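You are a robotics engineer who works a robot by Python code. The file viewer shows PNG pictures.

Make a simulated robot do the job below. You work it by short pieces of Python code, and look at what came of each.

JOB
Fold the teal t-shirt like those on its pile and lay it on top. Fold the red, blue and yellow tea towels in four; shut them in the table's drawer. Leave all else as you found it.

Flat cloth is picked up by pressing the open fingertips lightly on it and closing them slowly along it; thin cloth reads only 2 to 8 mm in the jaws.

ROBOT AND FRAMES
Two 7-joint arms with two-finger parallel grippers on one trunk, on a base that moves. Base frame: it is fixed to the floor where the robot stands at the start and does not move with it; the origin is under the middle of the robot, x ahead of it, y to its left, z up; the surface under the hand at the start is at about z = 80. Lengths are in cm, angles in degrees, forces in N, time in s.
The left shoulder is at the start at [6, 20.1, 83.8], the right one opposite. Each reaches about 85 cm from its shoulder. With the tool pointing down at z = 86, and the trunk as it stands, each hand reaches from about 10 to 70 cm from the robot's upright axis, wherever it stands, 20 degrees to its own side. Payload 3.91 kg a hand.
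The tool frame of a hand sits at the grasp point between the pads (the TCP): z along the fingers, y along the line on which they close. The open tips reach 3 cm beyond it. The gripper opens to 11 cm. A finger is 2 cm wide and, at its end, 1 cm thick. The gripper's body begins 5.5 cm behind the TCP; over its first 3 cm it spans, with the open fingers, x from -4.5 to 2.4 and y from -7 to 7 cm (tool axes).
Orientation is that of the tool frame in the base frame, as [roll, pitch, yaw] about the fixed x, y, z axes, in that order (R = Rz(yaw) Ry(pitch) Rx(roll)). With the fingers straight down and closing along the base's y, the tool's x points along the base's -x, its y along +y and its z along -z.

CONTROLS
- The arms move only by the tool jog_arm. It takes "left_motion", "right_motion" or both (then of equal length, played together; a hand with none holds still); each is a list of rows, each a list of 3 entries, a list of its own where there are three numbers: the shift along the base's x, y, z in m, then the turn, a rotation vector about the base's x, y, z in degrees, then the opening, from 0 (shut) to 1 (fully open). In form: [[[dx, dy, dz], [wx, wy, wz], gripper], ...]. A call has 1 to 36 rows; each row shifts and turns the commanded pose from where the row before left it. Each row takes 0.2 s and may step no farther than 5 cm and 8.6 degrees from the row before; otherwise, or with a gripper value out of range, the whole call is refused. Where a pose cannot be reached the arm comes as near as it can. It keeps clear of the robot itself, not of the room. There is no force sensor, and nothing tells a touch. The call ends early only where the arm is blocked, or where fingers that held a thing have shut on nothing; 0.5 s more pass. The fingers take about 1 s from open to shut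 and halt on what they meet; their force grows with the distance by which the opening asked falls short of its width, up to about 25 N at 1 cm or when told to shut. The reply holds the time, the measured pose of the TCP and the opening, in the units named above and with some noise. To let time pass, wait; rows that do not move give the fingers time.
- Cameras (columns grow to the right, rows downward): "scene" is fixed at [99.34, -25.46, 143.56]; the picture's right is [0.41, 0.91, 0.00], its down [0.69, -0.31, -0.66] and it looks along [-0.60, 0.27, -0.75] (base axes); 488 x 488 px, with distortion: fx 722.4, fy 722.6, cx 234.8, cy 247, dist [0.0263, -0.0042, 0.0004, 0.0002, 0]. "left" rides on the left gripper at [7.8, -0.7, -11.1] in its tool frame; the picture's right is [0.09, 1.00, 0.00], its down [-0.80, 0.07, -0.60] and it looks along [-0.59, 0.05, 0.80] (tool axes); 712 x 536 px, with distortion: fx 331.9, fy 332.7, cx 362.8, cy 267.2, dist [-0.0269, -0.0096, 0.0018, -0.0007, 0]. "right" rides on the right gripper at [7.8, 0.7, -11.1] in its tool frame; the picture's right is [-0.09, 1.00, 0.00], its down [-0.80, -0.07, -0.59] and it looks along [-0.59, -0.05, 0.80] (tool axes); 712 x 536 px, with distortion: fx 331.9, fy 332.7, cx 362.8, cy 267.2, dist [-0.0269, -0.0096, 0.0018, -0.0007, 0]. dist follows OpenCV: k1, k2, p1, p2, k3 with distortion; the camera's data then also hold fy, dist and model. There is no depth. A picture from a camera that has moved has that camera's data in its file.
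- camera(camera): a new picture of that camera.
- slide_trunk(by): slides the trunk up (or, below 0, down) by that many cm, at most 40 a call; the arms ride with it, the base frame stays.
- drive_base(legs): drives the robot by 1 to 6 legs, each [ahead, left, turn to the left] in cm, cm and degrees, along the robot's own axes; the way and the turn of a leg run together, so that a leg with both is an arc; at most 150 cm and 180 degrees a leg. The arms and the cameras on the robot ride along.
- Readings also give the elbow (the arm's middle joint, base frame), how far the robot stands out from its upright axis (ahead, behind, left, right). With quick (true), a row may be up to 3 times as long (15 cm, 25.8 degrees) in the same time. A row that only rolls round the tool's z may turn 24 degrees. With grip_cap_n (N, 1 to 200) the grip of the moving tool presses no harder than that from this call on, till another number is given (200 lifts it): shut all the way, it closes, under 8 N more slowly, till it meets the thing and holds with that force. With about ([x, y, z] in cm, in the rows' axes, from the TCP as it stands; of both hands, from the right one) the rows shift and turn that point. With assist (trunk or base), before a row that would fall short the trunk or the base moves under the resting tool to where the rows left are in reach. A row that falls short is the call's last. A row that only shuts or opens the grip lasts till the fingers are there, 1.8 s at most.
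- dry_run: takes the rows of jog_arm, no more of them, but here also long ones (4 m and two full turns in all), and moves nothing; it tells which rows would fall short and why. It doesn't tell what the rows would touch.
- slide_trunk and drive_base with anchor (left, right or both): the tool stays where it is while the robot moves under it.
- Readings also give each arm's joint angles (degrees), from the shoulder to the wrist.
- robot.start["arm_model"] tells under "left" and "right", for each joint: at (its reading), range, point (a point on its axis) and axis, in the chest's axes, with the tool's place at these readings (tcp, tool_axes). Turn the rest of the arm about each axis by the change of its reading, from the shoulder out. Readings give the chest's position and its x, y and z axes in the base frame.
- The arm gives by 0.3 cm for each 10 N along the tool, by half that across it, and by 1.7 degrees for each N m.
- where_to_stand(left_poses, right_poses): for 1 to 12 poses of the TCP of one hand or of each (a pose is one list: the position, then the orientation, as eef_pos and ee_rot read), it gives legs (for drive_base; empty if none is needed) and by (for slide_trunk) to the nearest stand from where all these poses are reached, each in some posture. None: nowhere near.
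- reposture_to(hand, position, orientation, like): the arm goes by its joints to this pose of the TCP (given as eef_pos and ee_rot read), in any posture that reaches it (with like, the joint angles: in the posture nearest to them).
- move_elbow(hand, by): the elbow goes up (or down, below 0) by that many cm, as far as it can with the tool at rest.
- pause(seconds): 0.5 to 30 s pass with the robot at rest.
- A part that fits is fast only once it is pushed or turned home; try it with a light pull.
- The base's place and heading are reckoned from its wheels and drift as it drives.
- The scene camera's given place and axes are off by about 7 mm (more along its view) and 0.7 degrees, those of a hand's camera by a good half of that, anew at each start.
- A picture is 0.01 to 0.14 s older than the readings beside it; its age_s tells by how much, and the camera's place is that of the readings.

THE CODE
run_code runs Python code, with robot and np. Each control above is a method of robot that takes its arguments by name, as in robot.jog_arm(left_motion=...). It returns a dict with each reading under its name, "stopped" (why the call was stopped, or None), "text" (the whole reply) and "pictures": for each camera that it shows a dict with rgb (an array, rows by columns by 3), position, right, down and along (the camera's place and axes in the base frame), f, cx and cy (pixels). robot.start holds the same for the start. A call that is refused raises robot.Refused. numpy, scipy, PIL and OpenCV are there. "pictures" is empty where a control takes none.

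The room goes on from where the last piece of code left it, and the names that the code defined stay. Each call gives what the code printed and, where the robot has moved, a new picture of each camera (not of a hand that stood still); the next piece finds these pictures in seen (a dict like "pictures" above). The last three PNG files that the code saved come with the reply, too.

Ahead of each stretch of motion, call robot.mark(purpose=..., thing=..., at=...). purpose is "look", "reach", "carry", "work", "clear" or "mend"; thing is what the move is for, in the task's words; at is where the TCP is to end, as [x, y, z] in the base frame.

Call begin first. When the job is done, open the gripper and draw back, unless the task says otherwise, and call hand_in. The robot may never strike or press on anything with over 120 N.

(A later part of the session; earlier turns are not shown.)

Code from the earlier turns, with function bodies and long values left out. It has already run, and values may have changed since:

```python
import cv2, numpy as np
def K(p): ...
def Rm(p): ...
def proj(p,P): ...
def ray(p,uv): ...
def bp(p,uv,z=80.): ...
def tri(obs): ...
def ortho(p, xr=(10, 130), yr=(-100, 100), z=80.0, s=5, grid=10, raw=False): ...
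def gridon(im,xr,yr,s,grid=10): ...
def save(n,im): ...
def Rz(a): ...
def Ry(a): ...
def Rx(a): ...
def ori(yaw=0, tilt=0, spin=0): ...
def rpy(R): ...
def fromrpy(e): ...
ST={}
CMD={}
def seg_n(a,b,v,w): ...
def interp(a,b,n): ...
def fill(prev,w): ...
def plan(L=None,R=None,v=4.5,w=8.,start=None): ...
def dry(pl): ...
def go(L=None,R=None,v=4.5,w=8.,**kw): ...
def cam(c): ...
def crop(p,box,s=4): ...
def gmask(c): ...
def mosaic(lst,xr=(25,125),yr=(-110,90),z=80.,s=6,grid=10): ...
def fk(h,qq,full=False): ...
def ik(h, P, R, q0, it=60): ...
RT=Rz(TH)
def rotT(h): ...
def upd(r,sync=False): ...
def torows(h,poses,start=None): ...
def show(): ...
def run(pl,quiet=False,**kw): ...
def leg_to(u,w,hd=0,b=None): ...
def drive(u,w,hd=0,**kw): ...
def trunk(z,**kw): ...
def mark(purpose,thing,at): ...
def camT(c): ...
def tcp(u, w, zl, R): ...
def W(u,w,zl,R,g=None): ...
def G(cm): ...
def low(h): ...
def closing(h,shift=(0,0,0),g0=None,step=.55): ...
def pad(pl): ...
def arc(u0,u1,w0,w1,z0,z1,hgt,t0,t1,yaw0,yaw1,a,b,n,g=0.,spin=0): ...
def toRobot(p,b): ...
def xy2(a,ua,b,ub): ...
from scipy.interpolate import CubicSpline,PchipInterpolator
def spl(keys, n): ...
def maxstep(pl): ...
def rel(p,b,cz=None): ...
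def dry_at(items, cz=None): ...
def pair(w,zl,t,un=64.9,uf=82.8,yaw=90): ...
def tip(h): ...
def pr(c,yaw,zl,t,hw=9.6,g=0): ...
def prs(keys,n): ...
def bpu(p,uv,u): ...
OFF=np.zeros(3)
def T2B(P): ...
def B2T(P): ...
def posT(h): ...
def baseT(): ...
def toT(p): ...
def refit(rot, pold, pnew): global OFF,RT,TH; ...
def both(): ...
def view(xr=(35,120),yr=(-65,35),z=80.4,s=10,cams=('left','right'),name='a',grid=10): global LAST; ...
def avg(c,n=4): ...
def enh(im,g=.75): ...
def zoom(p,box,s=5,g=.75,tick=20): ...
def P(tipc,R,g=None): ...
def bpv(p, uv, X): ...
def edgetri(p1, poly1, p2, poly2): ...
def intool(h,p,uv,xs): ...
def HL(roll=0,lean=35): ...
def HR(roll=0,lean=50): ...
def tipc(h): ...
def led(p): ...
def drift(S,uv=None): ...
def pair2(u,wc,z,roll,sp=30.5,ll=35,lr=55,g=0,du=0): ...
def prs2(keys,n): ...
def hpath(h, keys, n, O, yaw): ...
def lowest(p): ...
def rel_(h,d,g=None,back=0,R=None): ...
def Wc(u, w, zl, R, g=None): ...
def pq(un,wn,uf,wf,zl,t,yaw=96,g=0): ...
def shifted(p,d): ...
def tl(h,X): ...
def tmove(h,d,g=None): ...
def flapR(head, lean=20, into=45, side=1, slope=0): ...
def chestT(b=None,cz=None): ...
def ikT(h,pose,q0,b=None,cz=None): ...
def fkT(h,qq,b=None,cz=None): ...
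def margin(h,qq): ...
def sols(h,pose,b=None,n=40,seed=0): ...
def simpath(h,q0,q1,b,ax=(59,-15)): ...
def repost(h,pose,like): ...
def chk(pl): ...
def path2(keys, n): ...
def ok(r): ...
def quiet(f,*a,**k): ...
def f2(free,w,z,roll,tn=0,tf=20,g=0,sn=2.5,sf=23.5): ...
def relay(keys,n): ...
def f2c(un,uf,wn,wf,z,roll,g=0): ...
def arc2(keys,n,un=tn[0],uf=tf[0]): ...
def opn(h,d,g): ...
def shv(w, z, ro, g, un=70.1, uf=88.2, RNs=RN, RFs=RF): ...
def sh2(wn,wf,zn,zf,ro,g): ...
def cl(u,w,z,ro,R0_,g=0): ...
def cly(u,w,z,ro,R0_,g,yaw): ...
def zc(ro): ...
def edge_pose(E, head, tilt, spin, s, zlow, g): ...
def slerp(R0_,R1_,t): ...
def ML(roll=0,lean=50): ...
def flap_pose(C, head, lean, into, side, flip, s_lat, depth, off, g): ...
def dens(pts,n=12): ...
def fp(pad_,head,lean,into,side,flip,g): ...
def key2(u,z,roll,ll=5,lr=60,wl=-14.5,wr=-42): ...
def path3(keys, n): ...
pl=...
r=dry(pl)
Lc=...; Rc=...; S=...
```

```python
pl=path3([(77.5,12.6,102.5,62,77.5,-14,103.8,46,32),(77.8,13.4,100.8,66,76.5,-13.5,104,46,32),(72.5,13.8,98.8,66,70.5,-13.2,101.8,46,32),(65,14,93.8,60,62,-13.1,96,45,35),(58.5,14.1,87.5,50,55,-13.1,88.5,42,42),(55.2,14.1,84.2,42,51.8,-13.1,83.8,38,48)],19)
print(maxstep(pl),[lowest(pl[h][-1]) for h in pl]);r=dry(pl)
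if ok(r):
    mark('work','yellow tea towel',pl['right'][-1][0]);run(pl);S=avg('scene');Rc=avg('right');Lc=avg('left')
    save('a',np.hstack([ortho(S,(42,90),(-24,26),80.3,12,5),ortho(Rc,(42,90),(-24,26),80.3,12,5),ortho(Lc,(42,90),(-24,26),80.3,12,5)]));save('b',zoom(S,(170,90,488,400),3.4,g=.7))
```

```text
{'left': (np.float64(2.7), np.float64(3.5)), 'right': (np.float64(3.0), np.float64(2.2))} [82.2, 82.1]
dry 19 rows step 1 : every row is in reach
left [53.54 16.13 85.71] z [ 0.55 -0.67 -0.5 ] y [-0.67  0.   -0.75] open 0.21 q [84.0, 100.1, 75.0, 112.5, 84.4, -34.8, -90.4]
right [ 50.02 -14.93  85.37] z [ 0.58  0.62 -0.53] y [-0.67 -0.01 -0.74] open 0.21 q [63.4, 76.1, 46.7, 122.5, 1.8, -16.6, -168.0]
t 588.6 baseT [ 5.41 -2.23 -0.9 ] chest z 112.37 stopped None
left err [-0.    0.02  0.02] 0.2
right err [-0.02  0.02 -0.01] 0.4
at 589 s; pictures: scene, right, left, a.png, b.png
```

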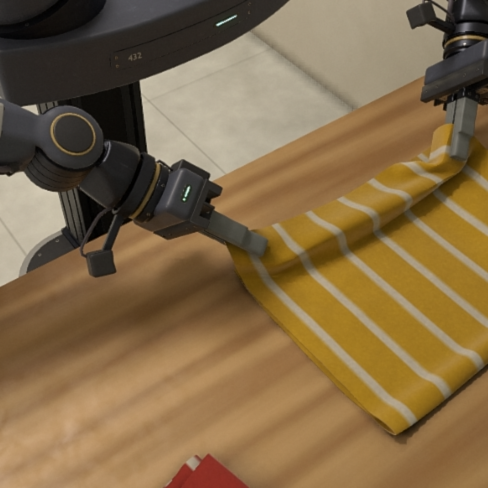

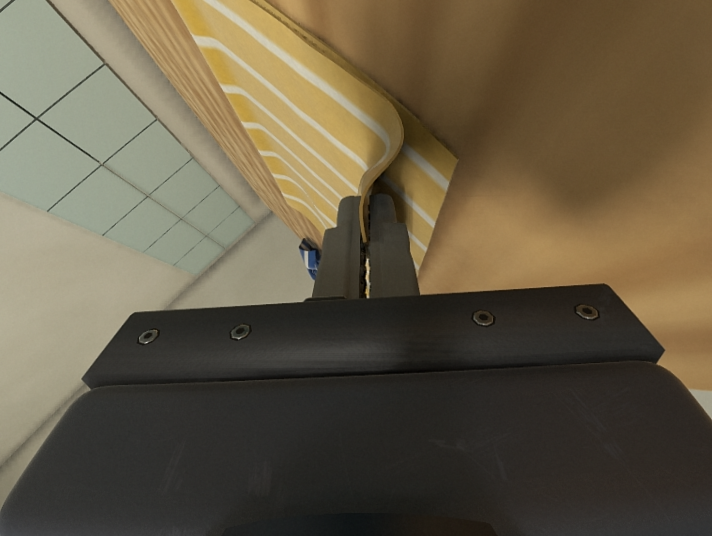

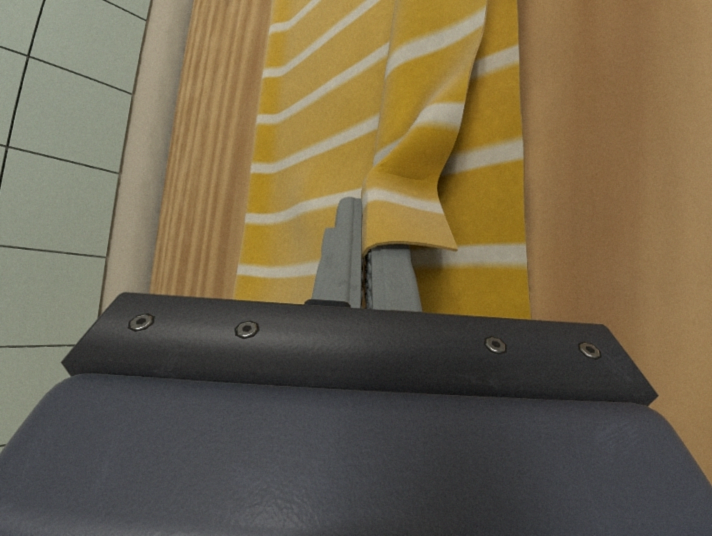

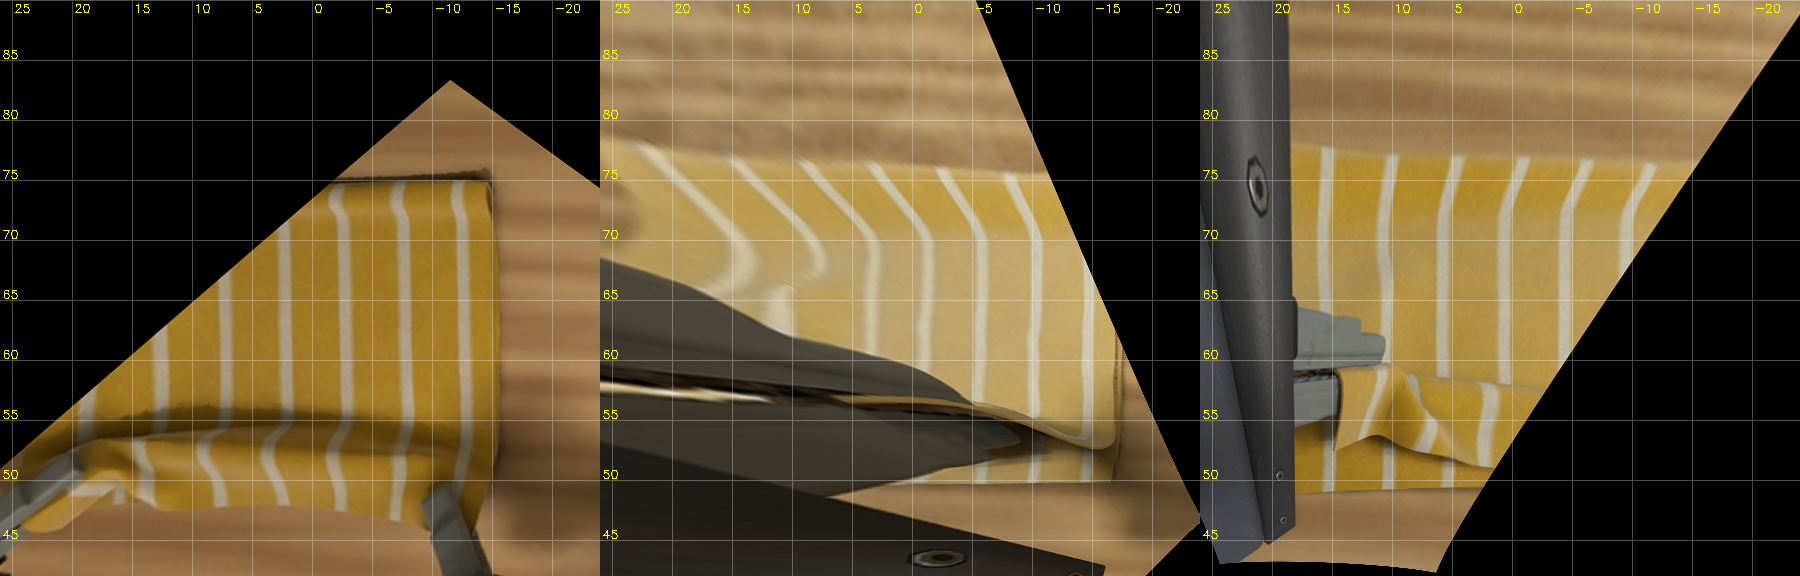

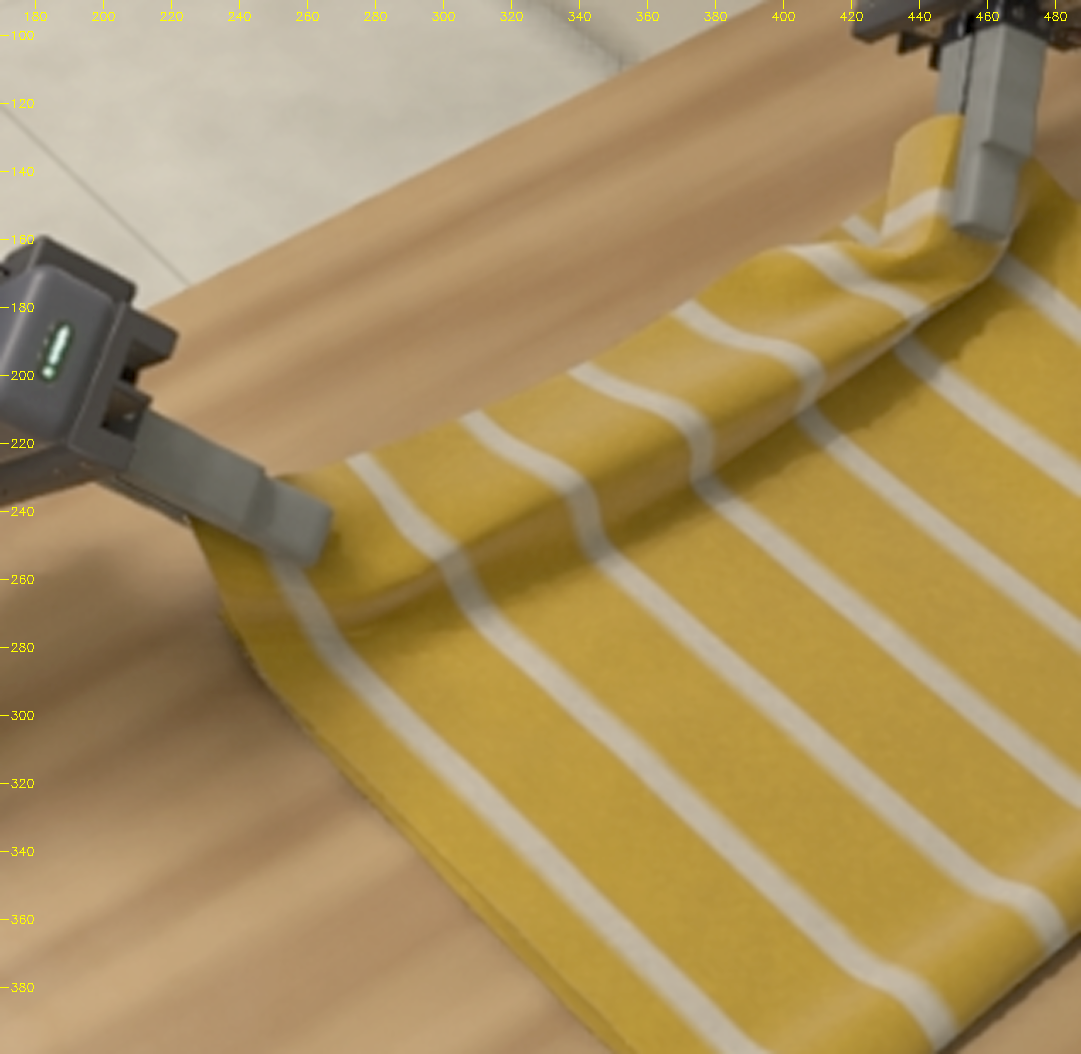

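```python
l1=P((53.8,14.3,83.0),HL(48,40),0);r1=P((49.9,-13.2,82.7),HR(48,37),0)
print(lowest((l1[0],l1[1],G(2.2))),lowest((r1[0],r1[1],G(2.2))))
a=plan([l1],[r1],v=.8);g=G(2.2)
b={h:[[a[h][-1][0],a[h][-1][1],g]]*3 for h in a};st={h:b[h][-1] for h in a}
def bk(p,d,back,g): return (p[0]+np.array(d,float)-back*p[1][:,2],p[1],g)
c=plan([bk(l1,(0,1,-.3),4,g),bk(l1,(0,2,4),7,G(4))],[bk(r1,(0,-.5,-.3),4,g),bk(r1,(0,-1,4),7,G(4))],v=[1.3,2.8],start=st)
pl={h:a[h]+b[h]+c[h] for h in a};r=dry(pl)
if ok(r):
    run(a,quiet=True);mark('clear','yellow tea towel',c['right'][-1][0]);run({h:b[h]+c[h] for h in a})
    S=avg('scene');Rc=avg('right');Lc=avg('left')
    save('a',np.hstack([ortho(S,(42,90),(-24,26),80.3,12,5),ortho(Rc,(42,90),(-24,26),80.3,12,5),ortho(Lc,(42,90),(-24,26),80.3,12,5)]))
```

```text
81.0 80.7
dry 13 rows step 1 : every row is in reach
left [48.17 22.77 92.18] z [ 0.57 -0.64 -0.51] y [-0.67 -0.   -0.74] open 3.99 q [97.2, 90.3, 84.2, 121.7, 99.1, -40.8, -96.1]
right [ 43.91 -20.2   92.02] z [ 0.59  0.6  -0.53] y [-0.67 -0.   -0.74] open 4.03 q [76.8, 57.5, 51.0, 136.0, -16.7, -10.2, -145.0]
t 592.9 baseT [ 5.41 -2.23 -0.9 ] chest z 112.4 stopped None
left err [0.07 0.05 0.05] 0.2
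right err [-0.05  0.01 -0.02] 0.2
at 593 s; pictures: scene, right, left, a.png
```

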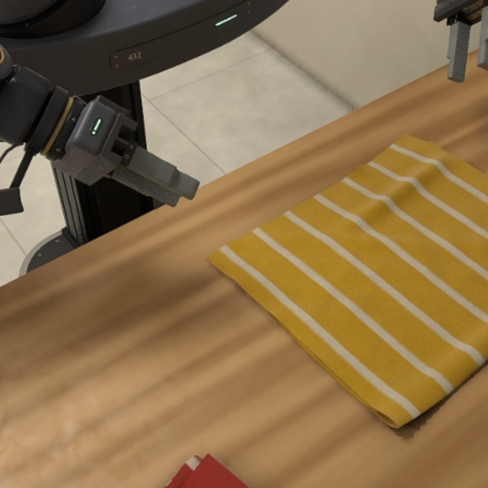

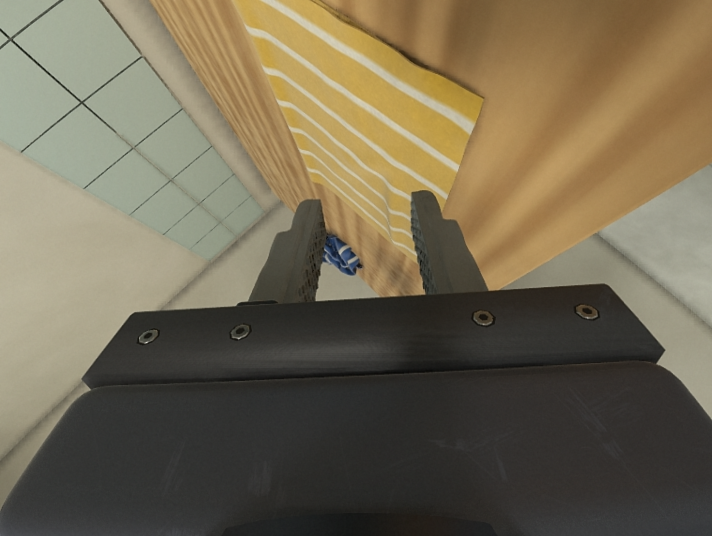

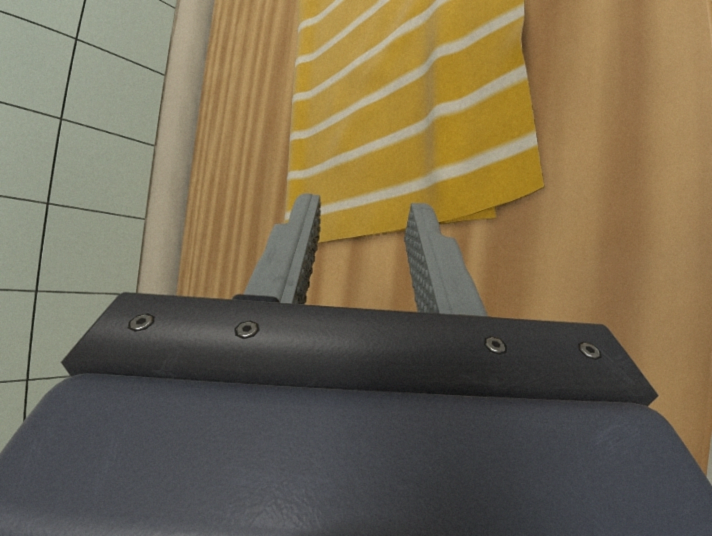

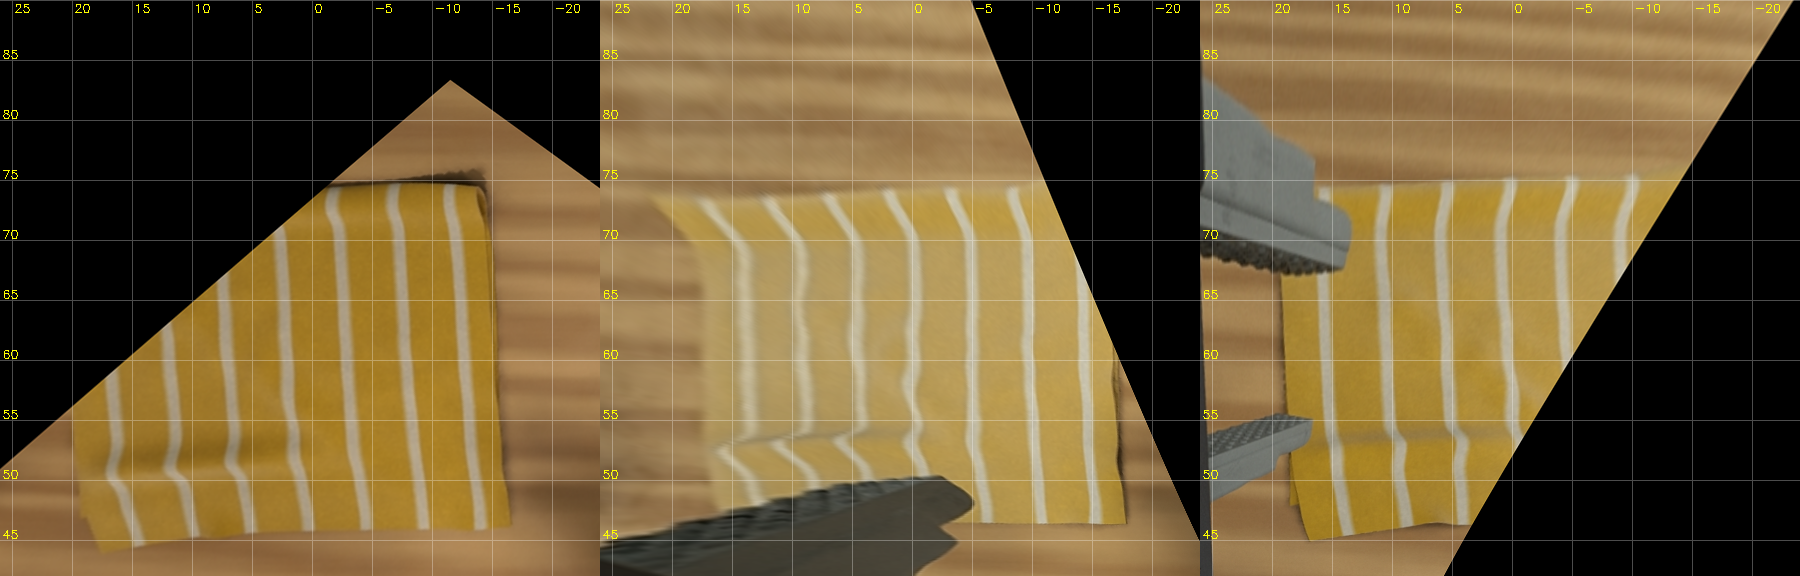

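```python
b=(14,38,18)
Lw=[P((52,22,97),ori(-40,35,0),G(5)),rel(W(63,67,102,ori(12,5),G(6)),b)];Rw=[P((50,-16,97),ori(40,35,0),G(5)),rel(W(66,46,102,ori(40,12),G(6)),b)]
Lw[0]=(Lw[0][0],slerp(CMD['left'][1],Lw[1][1],.4),G(5));Rw[0]=(Rw[0][0],slerp(CMD['right'][1],Rw[1][1],.4),G(5))
pl=plan(Lw,Rw,v=4.5);r=dry(pl)
if ok(r):
    mark('reach','blue tea towel',(66,46,105));r=run(pl);print({k:v for k,v in ST.items() if 'elbow' in k or 'stand' in k or 'out' in k})
```

```text
dry 13 rows step 1 : every row is in reach
left [ 60.98   9.44 105.1 ] z [ 0.09 -0.01 -1.  ] y [0.13 0.99 0.  ] open 5.88 q [24.1, 64.2, 75.3, 81.4, 102.0, -93.0, -134.8]
right [ 56.58 -11.75 105.06] z [ 0.19  0.07 -0.98] y [-0.36  0.93 -0.  ] open 6.02 q [1.0, 36.0, 27.0, 95.7, 136.8, -54.6, -156.1]
t 596.4 baseT [ 5.41 -2.23 -0.9 ] chest z 112.54 stopped None
left err [0.08 0.07 0.02] 0.3
right err [-0.03 -0.02 -0.08] 0.3
{'left_elbow': [33.8, 40.6, 122.1], 'right_elbow': [36.5, -26.5, 138.1], 'stands out': [59.0, 29.0, 44.0, 37.0], "left joints allow a turn about the tool's z of": [30.0, -320.0], "right joints allow a turn about the tool's z of": [340.0, -20.0], 'left hand out of reach, approached as far as the arm can': 'row 7 (row 7: joint 1, 2 at its end (1 is at the shoulder); short by 1.1 cm and 0.0 degrees)'}
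at 596 s; pictures: scene, right, left
```

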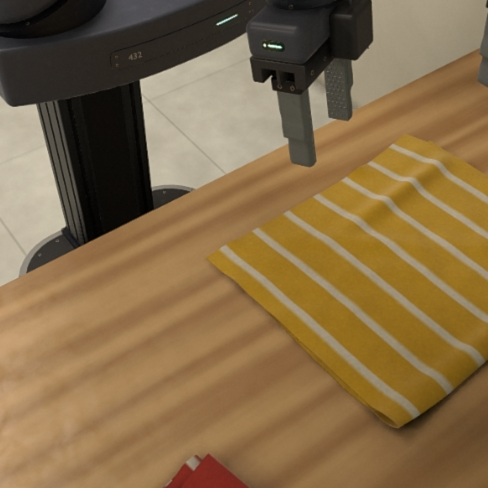

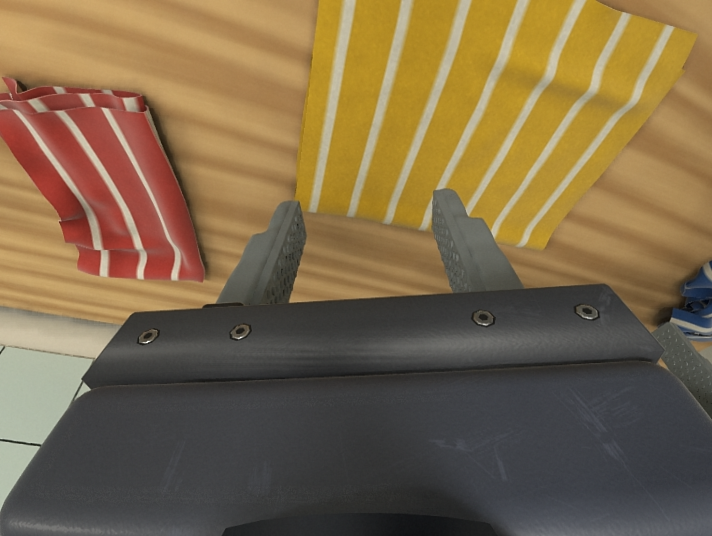

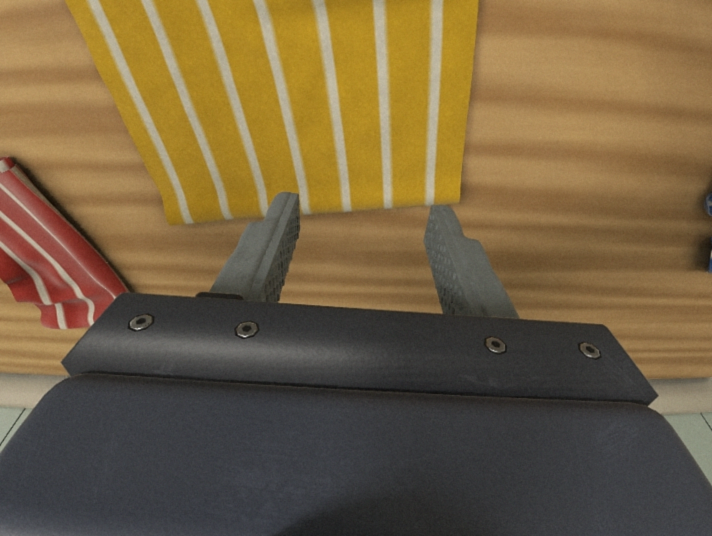

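```python
drive(17,31,12)
Lc=avg('left',6);Rc=avg('right',6)
save('a',np.hstack([ortho(Lc,(52,94),(46,88),81,18,5),ortho(Rc,(52,94),(46,88),81,18,5)]))
```

```text
left [ 68.32  54.81 105.1 ] z [ 0.09  0.01 -1.  ] y [-0.1  1.   0. ] open 5.88 q [24.2, 64.2, 75.3, 81.5, 102.0, -93.0, -134.8]
right [ 68.74  33.18 105.08] z [ 0.17  0.11 -0.98] y [-0.56  0.83 -0.  ] open 6.02 q [0.9, 35.9, 27.1, 95.7, 136.8, -54.6, -156.1]
t 599.0 baseT [16.65 30.91 12.2 ] chest z 112.54 stopped None
at 599 s; pictures: scene, right, left, a.png
```

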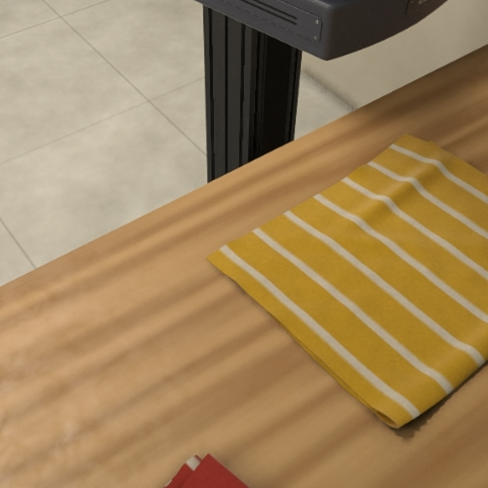

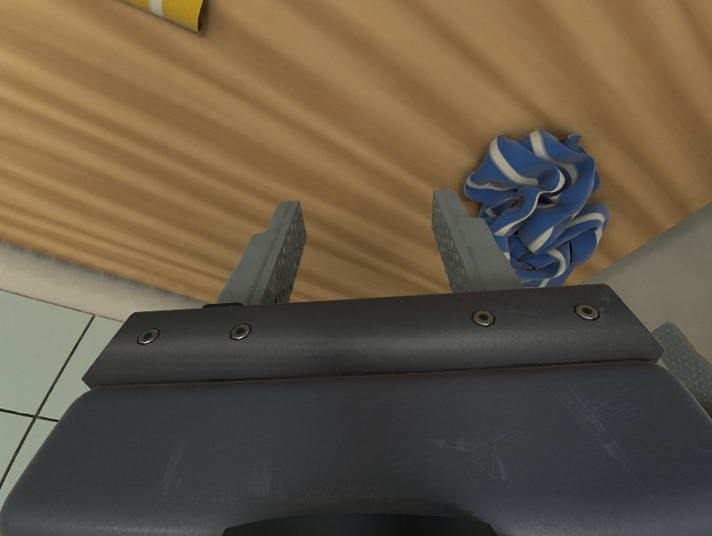

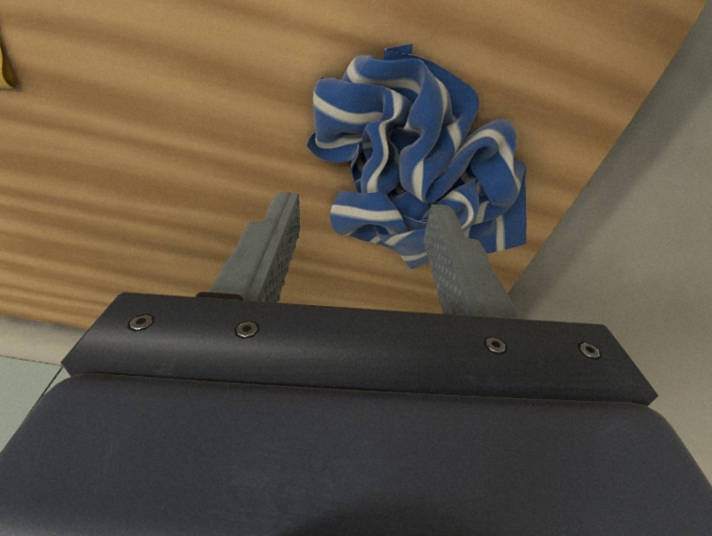

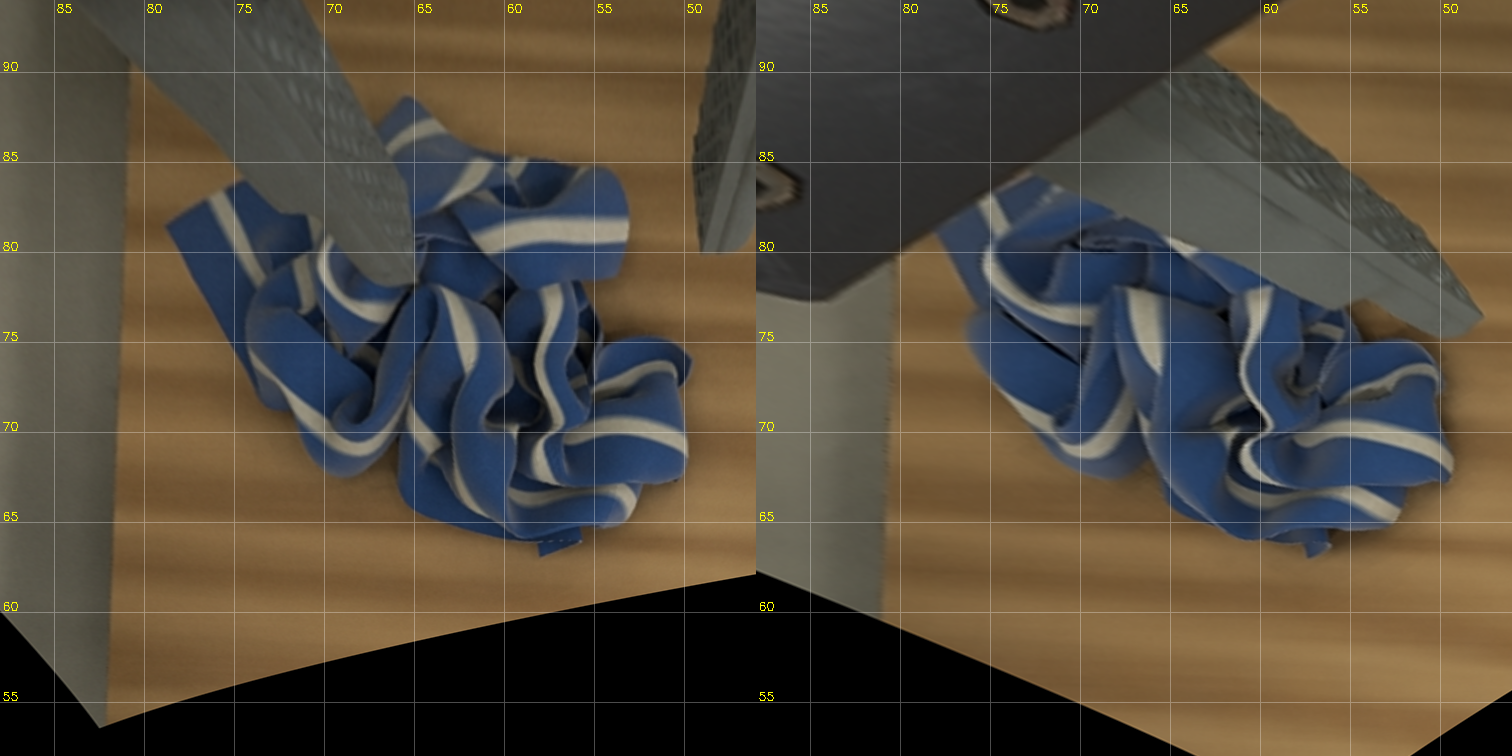

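```python
save('a',zoom(Lc,(295,35,540,280),4.6,g=.55));save('b',zoom(Rc,(455,120,620,295),6,g=.55))
def B2T(p): return RT.T@(np.array(p,float)-OFF)
print(B2T(ST['left_elbow']),ST['stands out'])
```

```text
[ 42.43424499  74.34826603 122.1       ] [59.0, 29.0, 44.0, 37.0]
at 599 s; pictures: a.png, b.png
```

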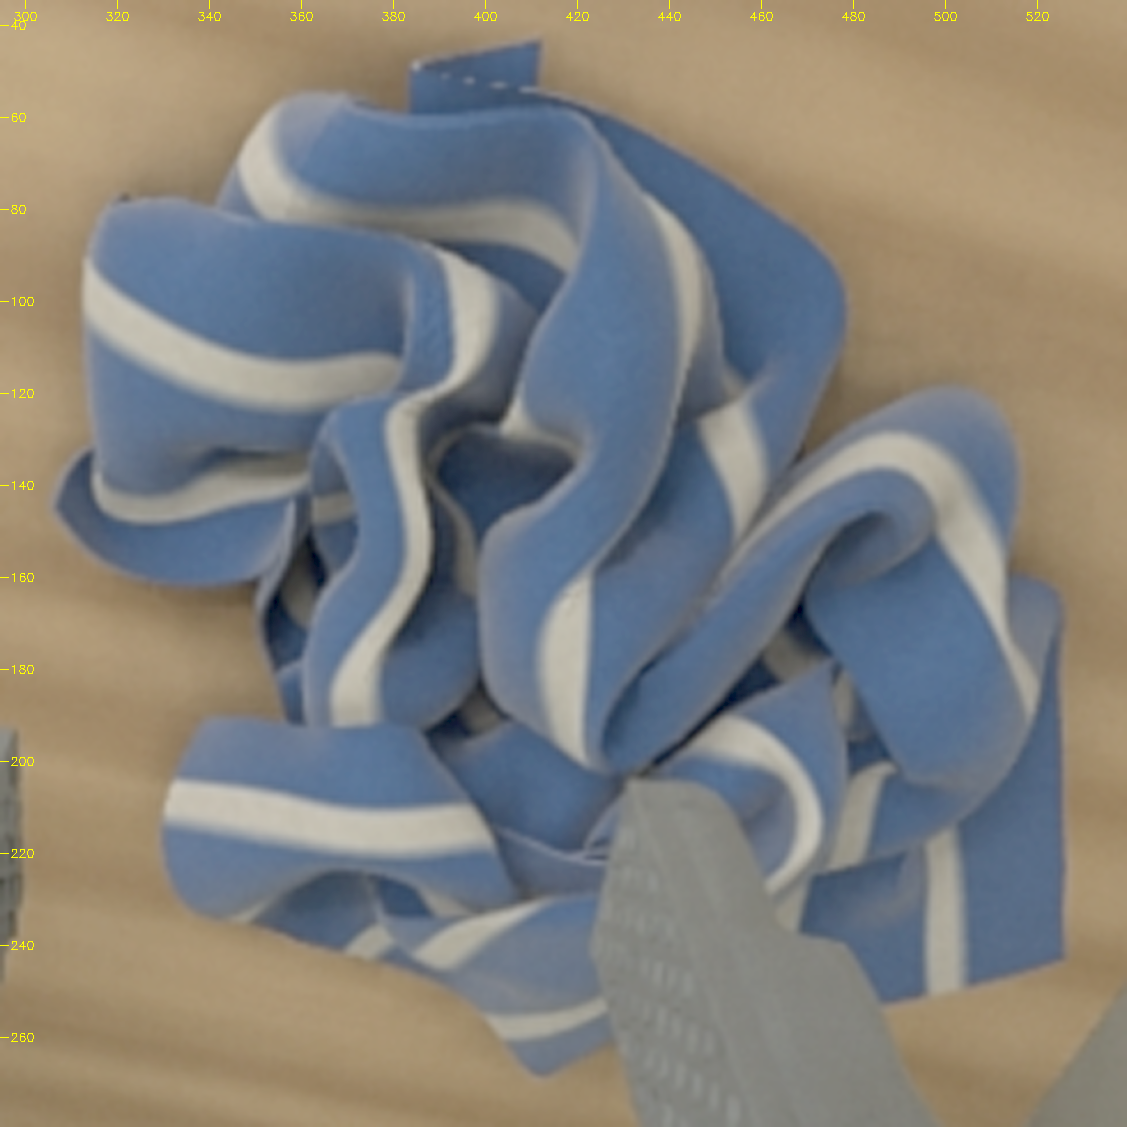

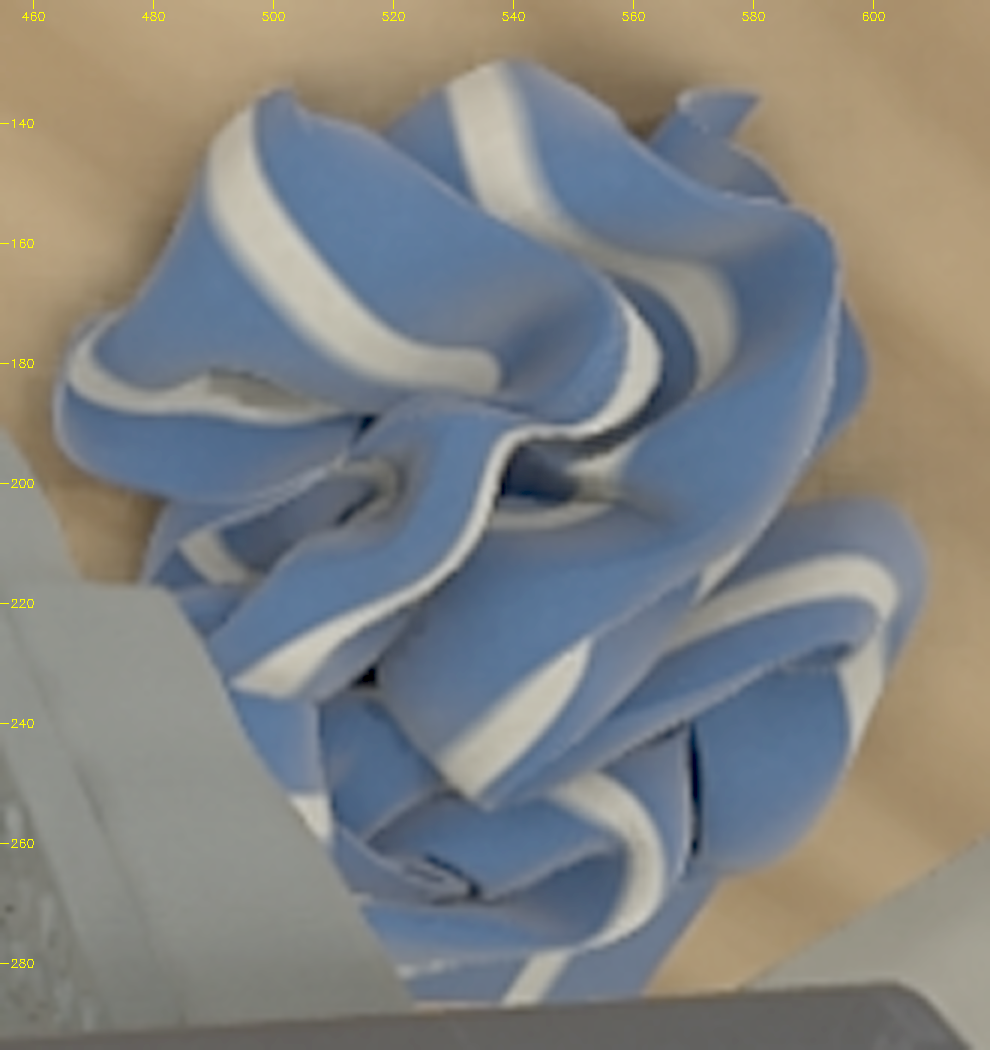

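```python
mark('reach','blue tea towel',(86,64,84))
r=robot.move_elbow(hand='left',by=14);upd(r,True);print(B2T(ST['left_elbow']),ST['stands out'],r['stopped'])
drive(27,33,10);print(B2T(ST['left_elbow']))
Lc2=avg('left',6);Rc2=avg('right',6)
save('a',np.hstack([ortho(Lc2,(66,96),(50,84),81,22,5),ortho(Rc2,(66,96),(50,84),81,22,5)]))
```

```text
[ 39.0667541   66.10448019 135.8       ] [59.0, 29.0, 37.0, 37.0] None
left [ 79.39  54.85 105.11] z [ 0.09  0.01 -1.  ] y [-0.06  1.   -0.  ] open 5.88 q [2.2, 42.4, 25.9, 81.5, 138.8, -66.7, -150.1]
right [ 78.98  33.23 105.11] z [ 0.18  0.11 -0.98] y [-0.53  0.85 -0.  ] open 6.02 q [0.9, 35.9, 27.0, 95.7, 136.8, -54.6, -156.1]
t 602.4 baseT [27.5  33.13 10.  ] chest z 112.57 stopped None
[ 50.65015167  67.33122411 135.7       ]
at 602 s; pictures: scene, right, left, a.png
```

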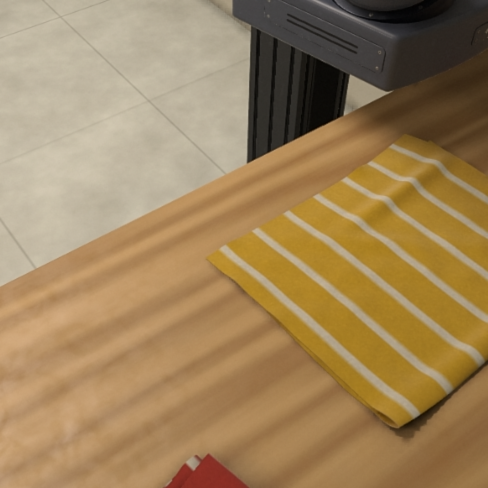

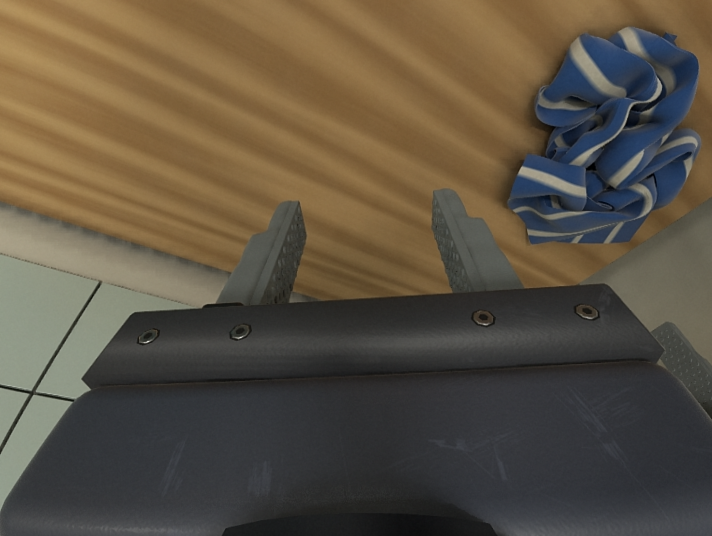

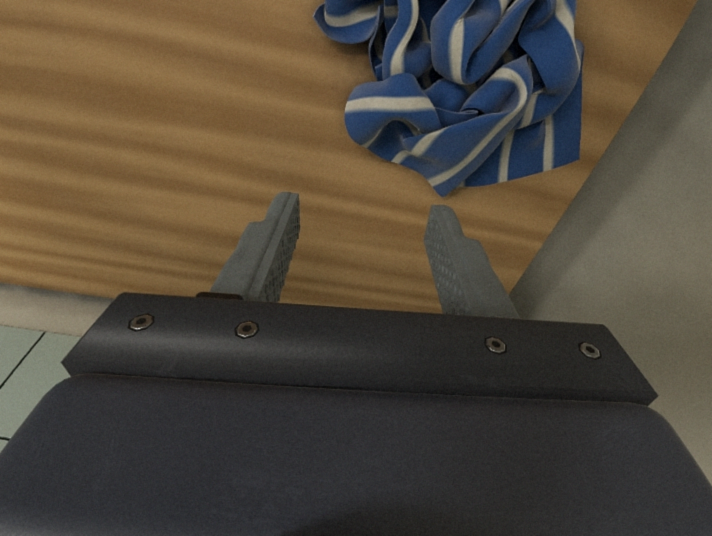

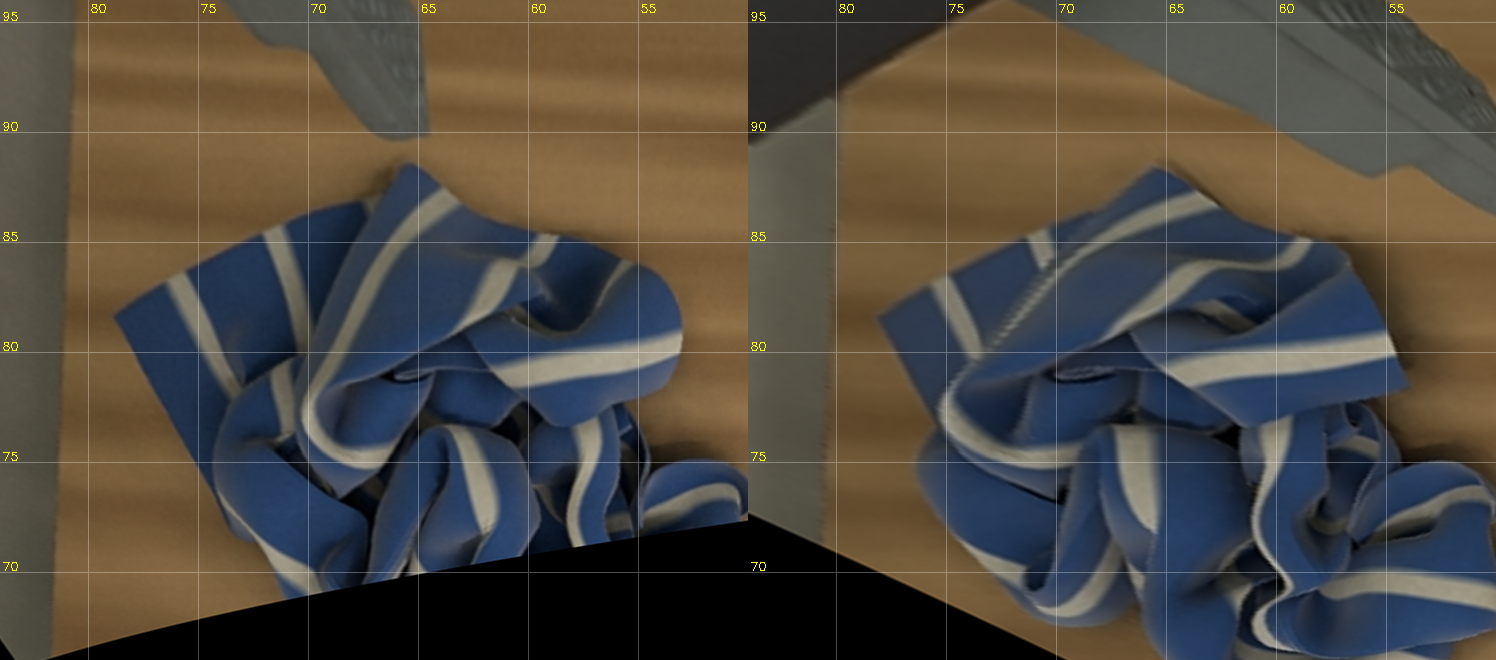

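```python
save('a',zoom(Lc2,(320,40,480,205),7,g=.5));save('b',zoom(Rc2,(490,120,640,255),7,g=.5))
```

```text
at 602 s; pictures: a.png, b.png
```

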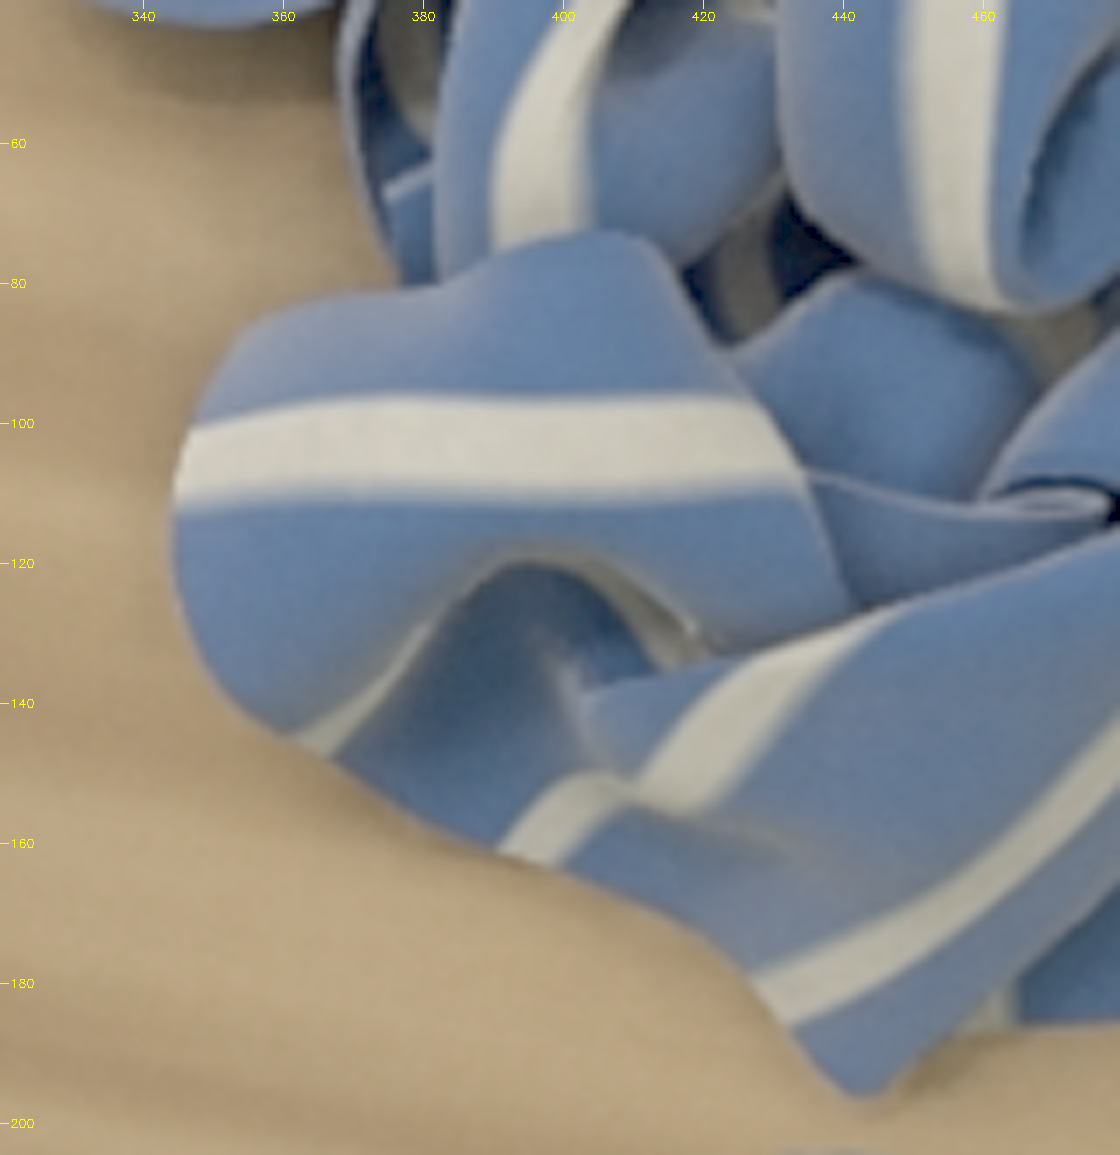

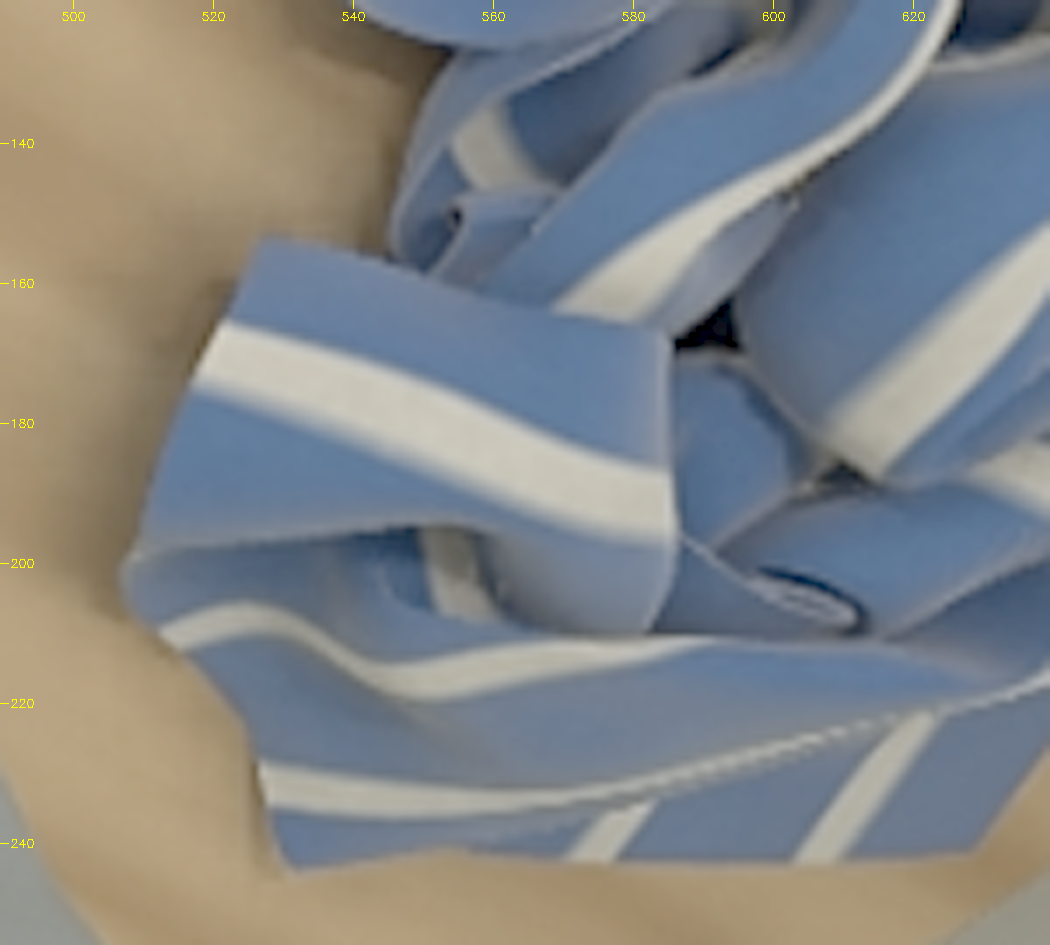

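```python
A_,B_=Lc2,Rc2
for n,a,b in [('corner',(357,84),(527,153)),('s7 edge',(346,107),(519,170)),('s7 high',(429,103),(585,192)),('long high',(412,73),(585,168)),('s6 edge',(364,147),(514,211)),('s5 edge',(395,162),(515,211)),('fold',(443,196),(532,244)),('c1',(580,158),(628,241)),('nub',(375,67),(555,148))]:
    print(n,tri([(A_,a),(B_,b)]))
def match(A_,B_,uvs,poly,thr=.12):
    E=dens(poly)
    for uv in uvs:
        rs=[(tri([(A_,uv),(B_,tuple(p))]),p) for p in E];res=np.array([x[0][1][0] for x in rs]);i=res.argmin();print(uv,rs[i][0][0].tolist(),np.round(rs[i][1]).tolist(),res[i])
match(B_,A_,[(527,153),(537,154),(548,157),(560,162),(572,165)],[(345,115),(347,100),(352,89),(359,83),(370,81),(382,80),(394,75),(406,72),(412,74)])
match(B_,A_,[(519,170),(514,183),(508,198),(508,206),(514,211)],[(352,89),(347,100),(344,115),(346,130),(353,140),(364,147),(380,157),(395,162)])
```

```text
corner (array([78.34, 53.89, 80.99]), array([0.06, 0.06]))
s7 edge (array([79.84, 53.14, 83.04]), array([0.07, 0.07]))
s7 high (array([77.85, 60.19, 85.07]), array([0.05, 0.05]))
long high (array([75.99, 58.3 , 84.29]), array([0.02, 0.02]))
s6 edge (array([83.08, 55.25, 84.77]), array([0.34, 0.34]))
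s5 edge (array([85.31, 59.11, 80.73]), array([0.1, 0.1]))
fold (array([88.38, 65.46, 81.13]), array([0.05, 0.05]))
c1 (array([81.95, 79.83, 79.76]), array([0.03, 0.03]))
nub (array([76.34, 55.27, 82.19]), array([0.06, 0.06]))
(527, 153) [78.39, 53.82, 81.09] [356.0, 86.0] 0.01
(537, 154) [77.88, 54.72, 81.36] [366.0, 82.0] 0.0
(548, 157) [77.5, 55.84, 81.71] [379.0, 80.0] 0.01
(560, 162) [76.98, 56.33, 83.12] [386.0, 78.0] 0.01
(572, 165) [76.41, 56.86, 84.16] [394.0, 75.0] 0.01
(519, 170) [79.75, 53.11, 83.05] [346.0, 105.0] 0.02
(514, 183) [80.94, 53.19, 83.9] [345.0, 121.0] 0.01
(508, 198) [83.04, 54.66, 83.19] [358.0, 143.0] 0.01
(508, 206) [84.67, 56.98, 81.5] [377.0, 155.0] 0.0
(514, 211) [84.68, 57.79, 82.04] [385.0, 159.0] 0.0
at 602 s; pictures: none, as the robot has not moved
```

```python
def frame(z,xh):
    z=np.array(z,float);z/=np.linalg.norm(z);x=np.array(xh,float);x-=x@z*z;x/=np.linalg.norm(x);return np.c_[x,np.cross(z,x),z]
RB=frame((-.12,.88,-.46),(.45,-.28,.85));print(np.round(RB,2))
def ip(tip_,R,g,side=1): return P(np.array(tip_,float)-side*R[:,1]*(g/2+.5),R,G(g))   # centre of the inner finger's end face
def MR(roll=0,lean=10): return Ry(-roll)@ori(-90,-lean)
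w0=ip((83,45,90),RB,3.6);w1=ip((81.9,50.8,82.1),RB,3.6);w2=ip((81.1,56,81.6),RB,3.6)
print(lowest(w1),lowest(w2))
up=[P((79,53,90),RB,0),P((76,42,115),slerp(RB,MR(20,35),.5),0),P((72,25,148),MR(40,35),0)]
r=dry(plan(None,[w0,w1,w2]+up))
```

```text
[[ 0.51  0.85 -0.12]
 [ 0.45 -0.14  0.88]
 [ 0.73 -0.5  -0.46]]
81.1 80.6
dry 43 rows step 2 : every row is in reach
at 602 s; pictures: scene
```

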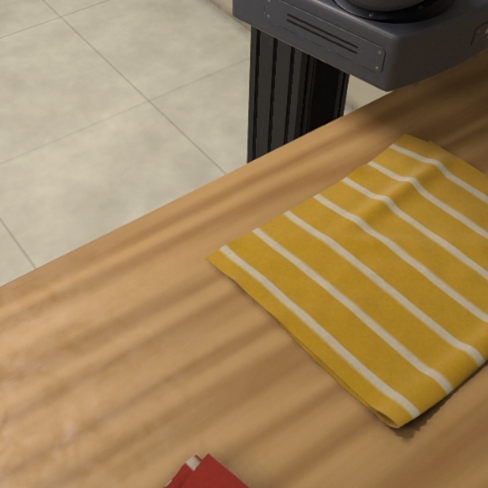

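```python
w0=ip((83,45,90),RB,4.4);w1=ip((81.9,50.6,82.1),RB,4.4)
pl=plan(None,[w0,w1],v=[4.5,2.5]);print(min(lowest(p) for p in pl['right']));mark('reach','blue tea towel',w2[0]);run(pl)
Lc=avg('left',6);Rc=avg('right',6);save('a',zoom(Rc,(230,60,510,310),4,g=.5));save('b',zoom(Lc,(260,40,440,190),6,g=.5))
```

```text
81.1
left [ 79.42  54.86 105.09] z [ 0.09  0.01 -1.  ] y [-0.06  1.   -0.  ] open 5.88 q [2.2, 42.3, 25.9, 81.5, 138.8, -66.8, -150.1]
right [79.93 48.4  84.73] z [-0.12  0.88 -0.46] y [ 0.85 -0.14 -0.5 ] open 4.44 q [33.1, 98.6, 63.1, 75.2, 136.1, -38.4, -42.3]
t 607.6 baseT [27.5  33.13 10.  ] chest z 112.5 stopped None
right err [-0.02  0.04 -0.1 ] 0.3
at 608 s; pictures: scene, right, a.png, b.png
```

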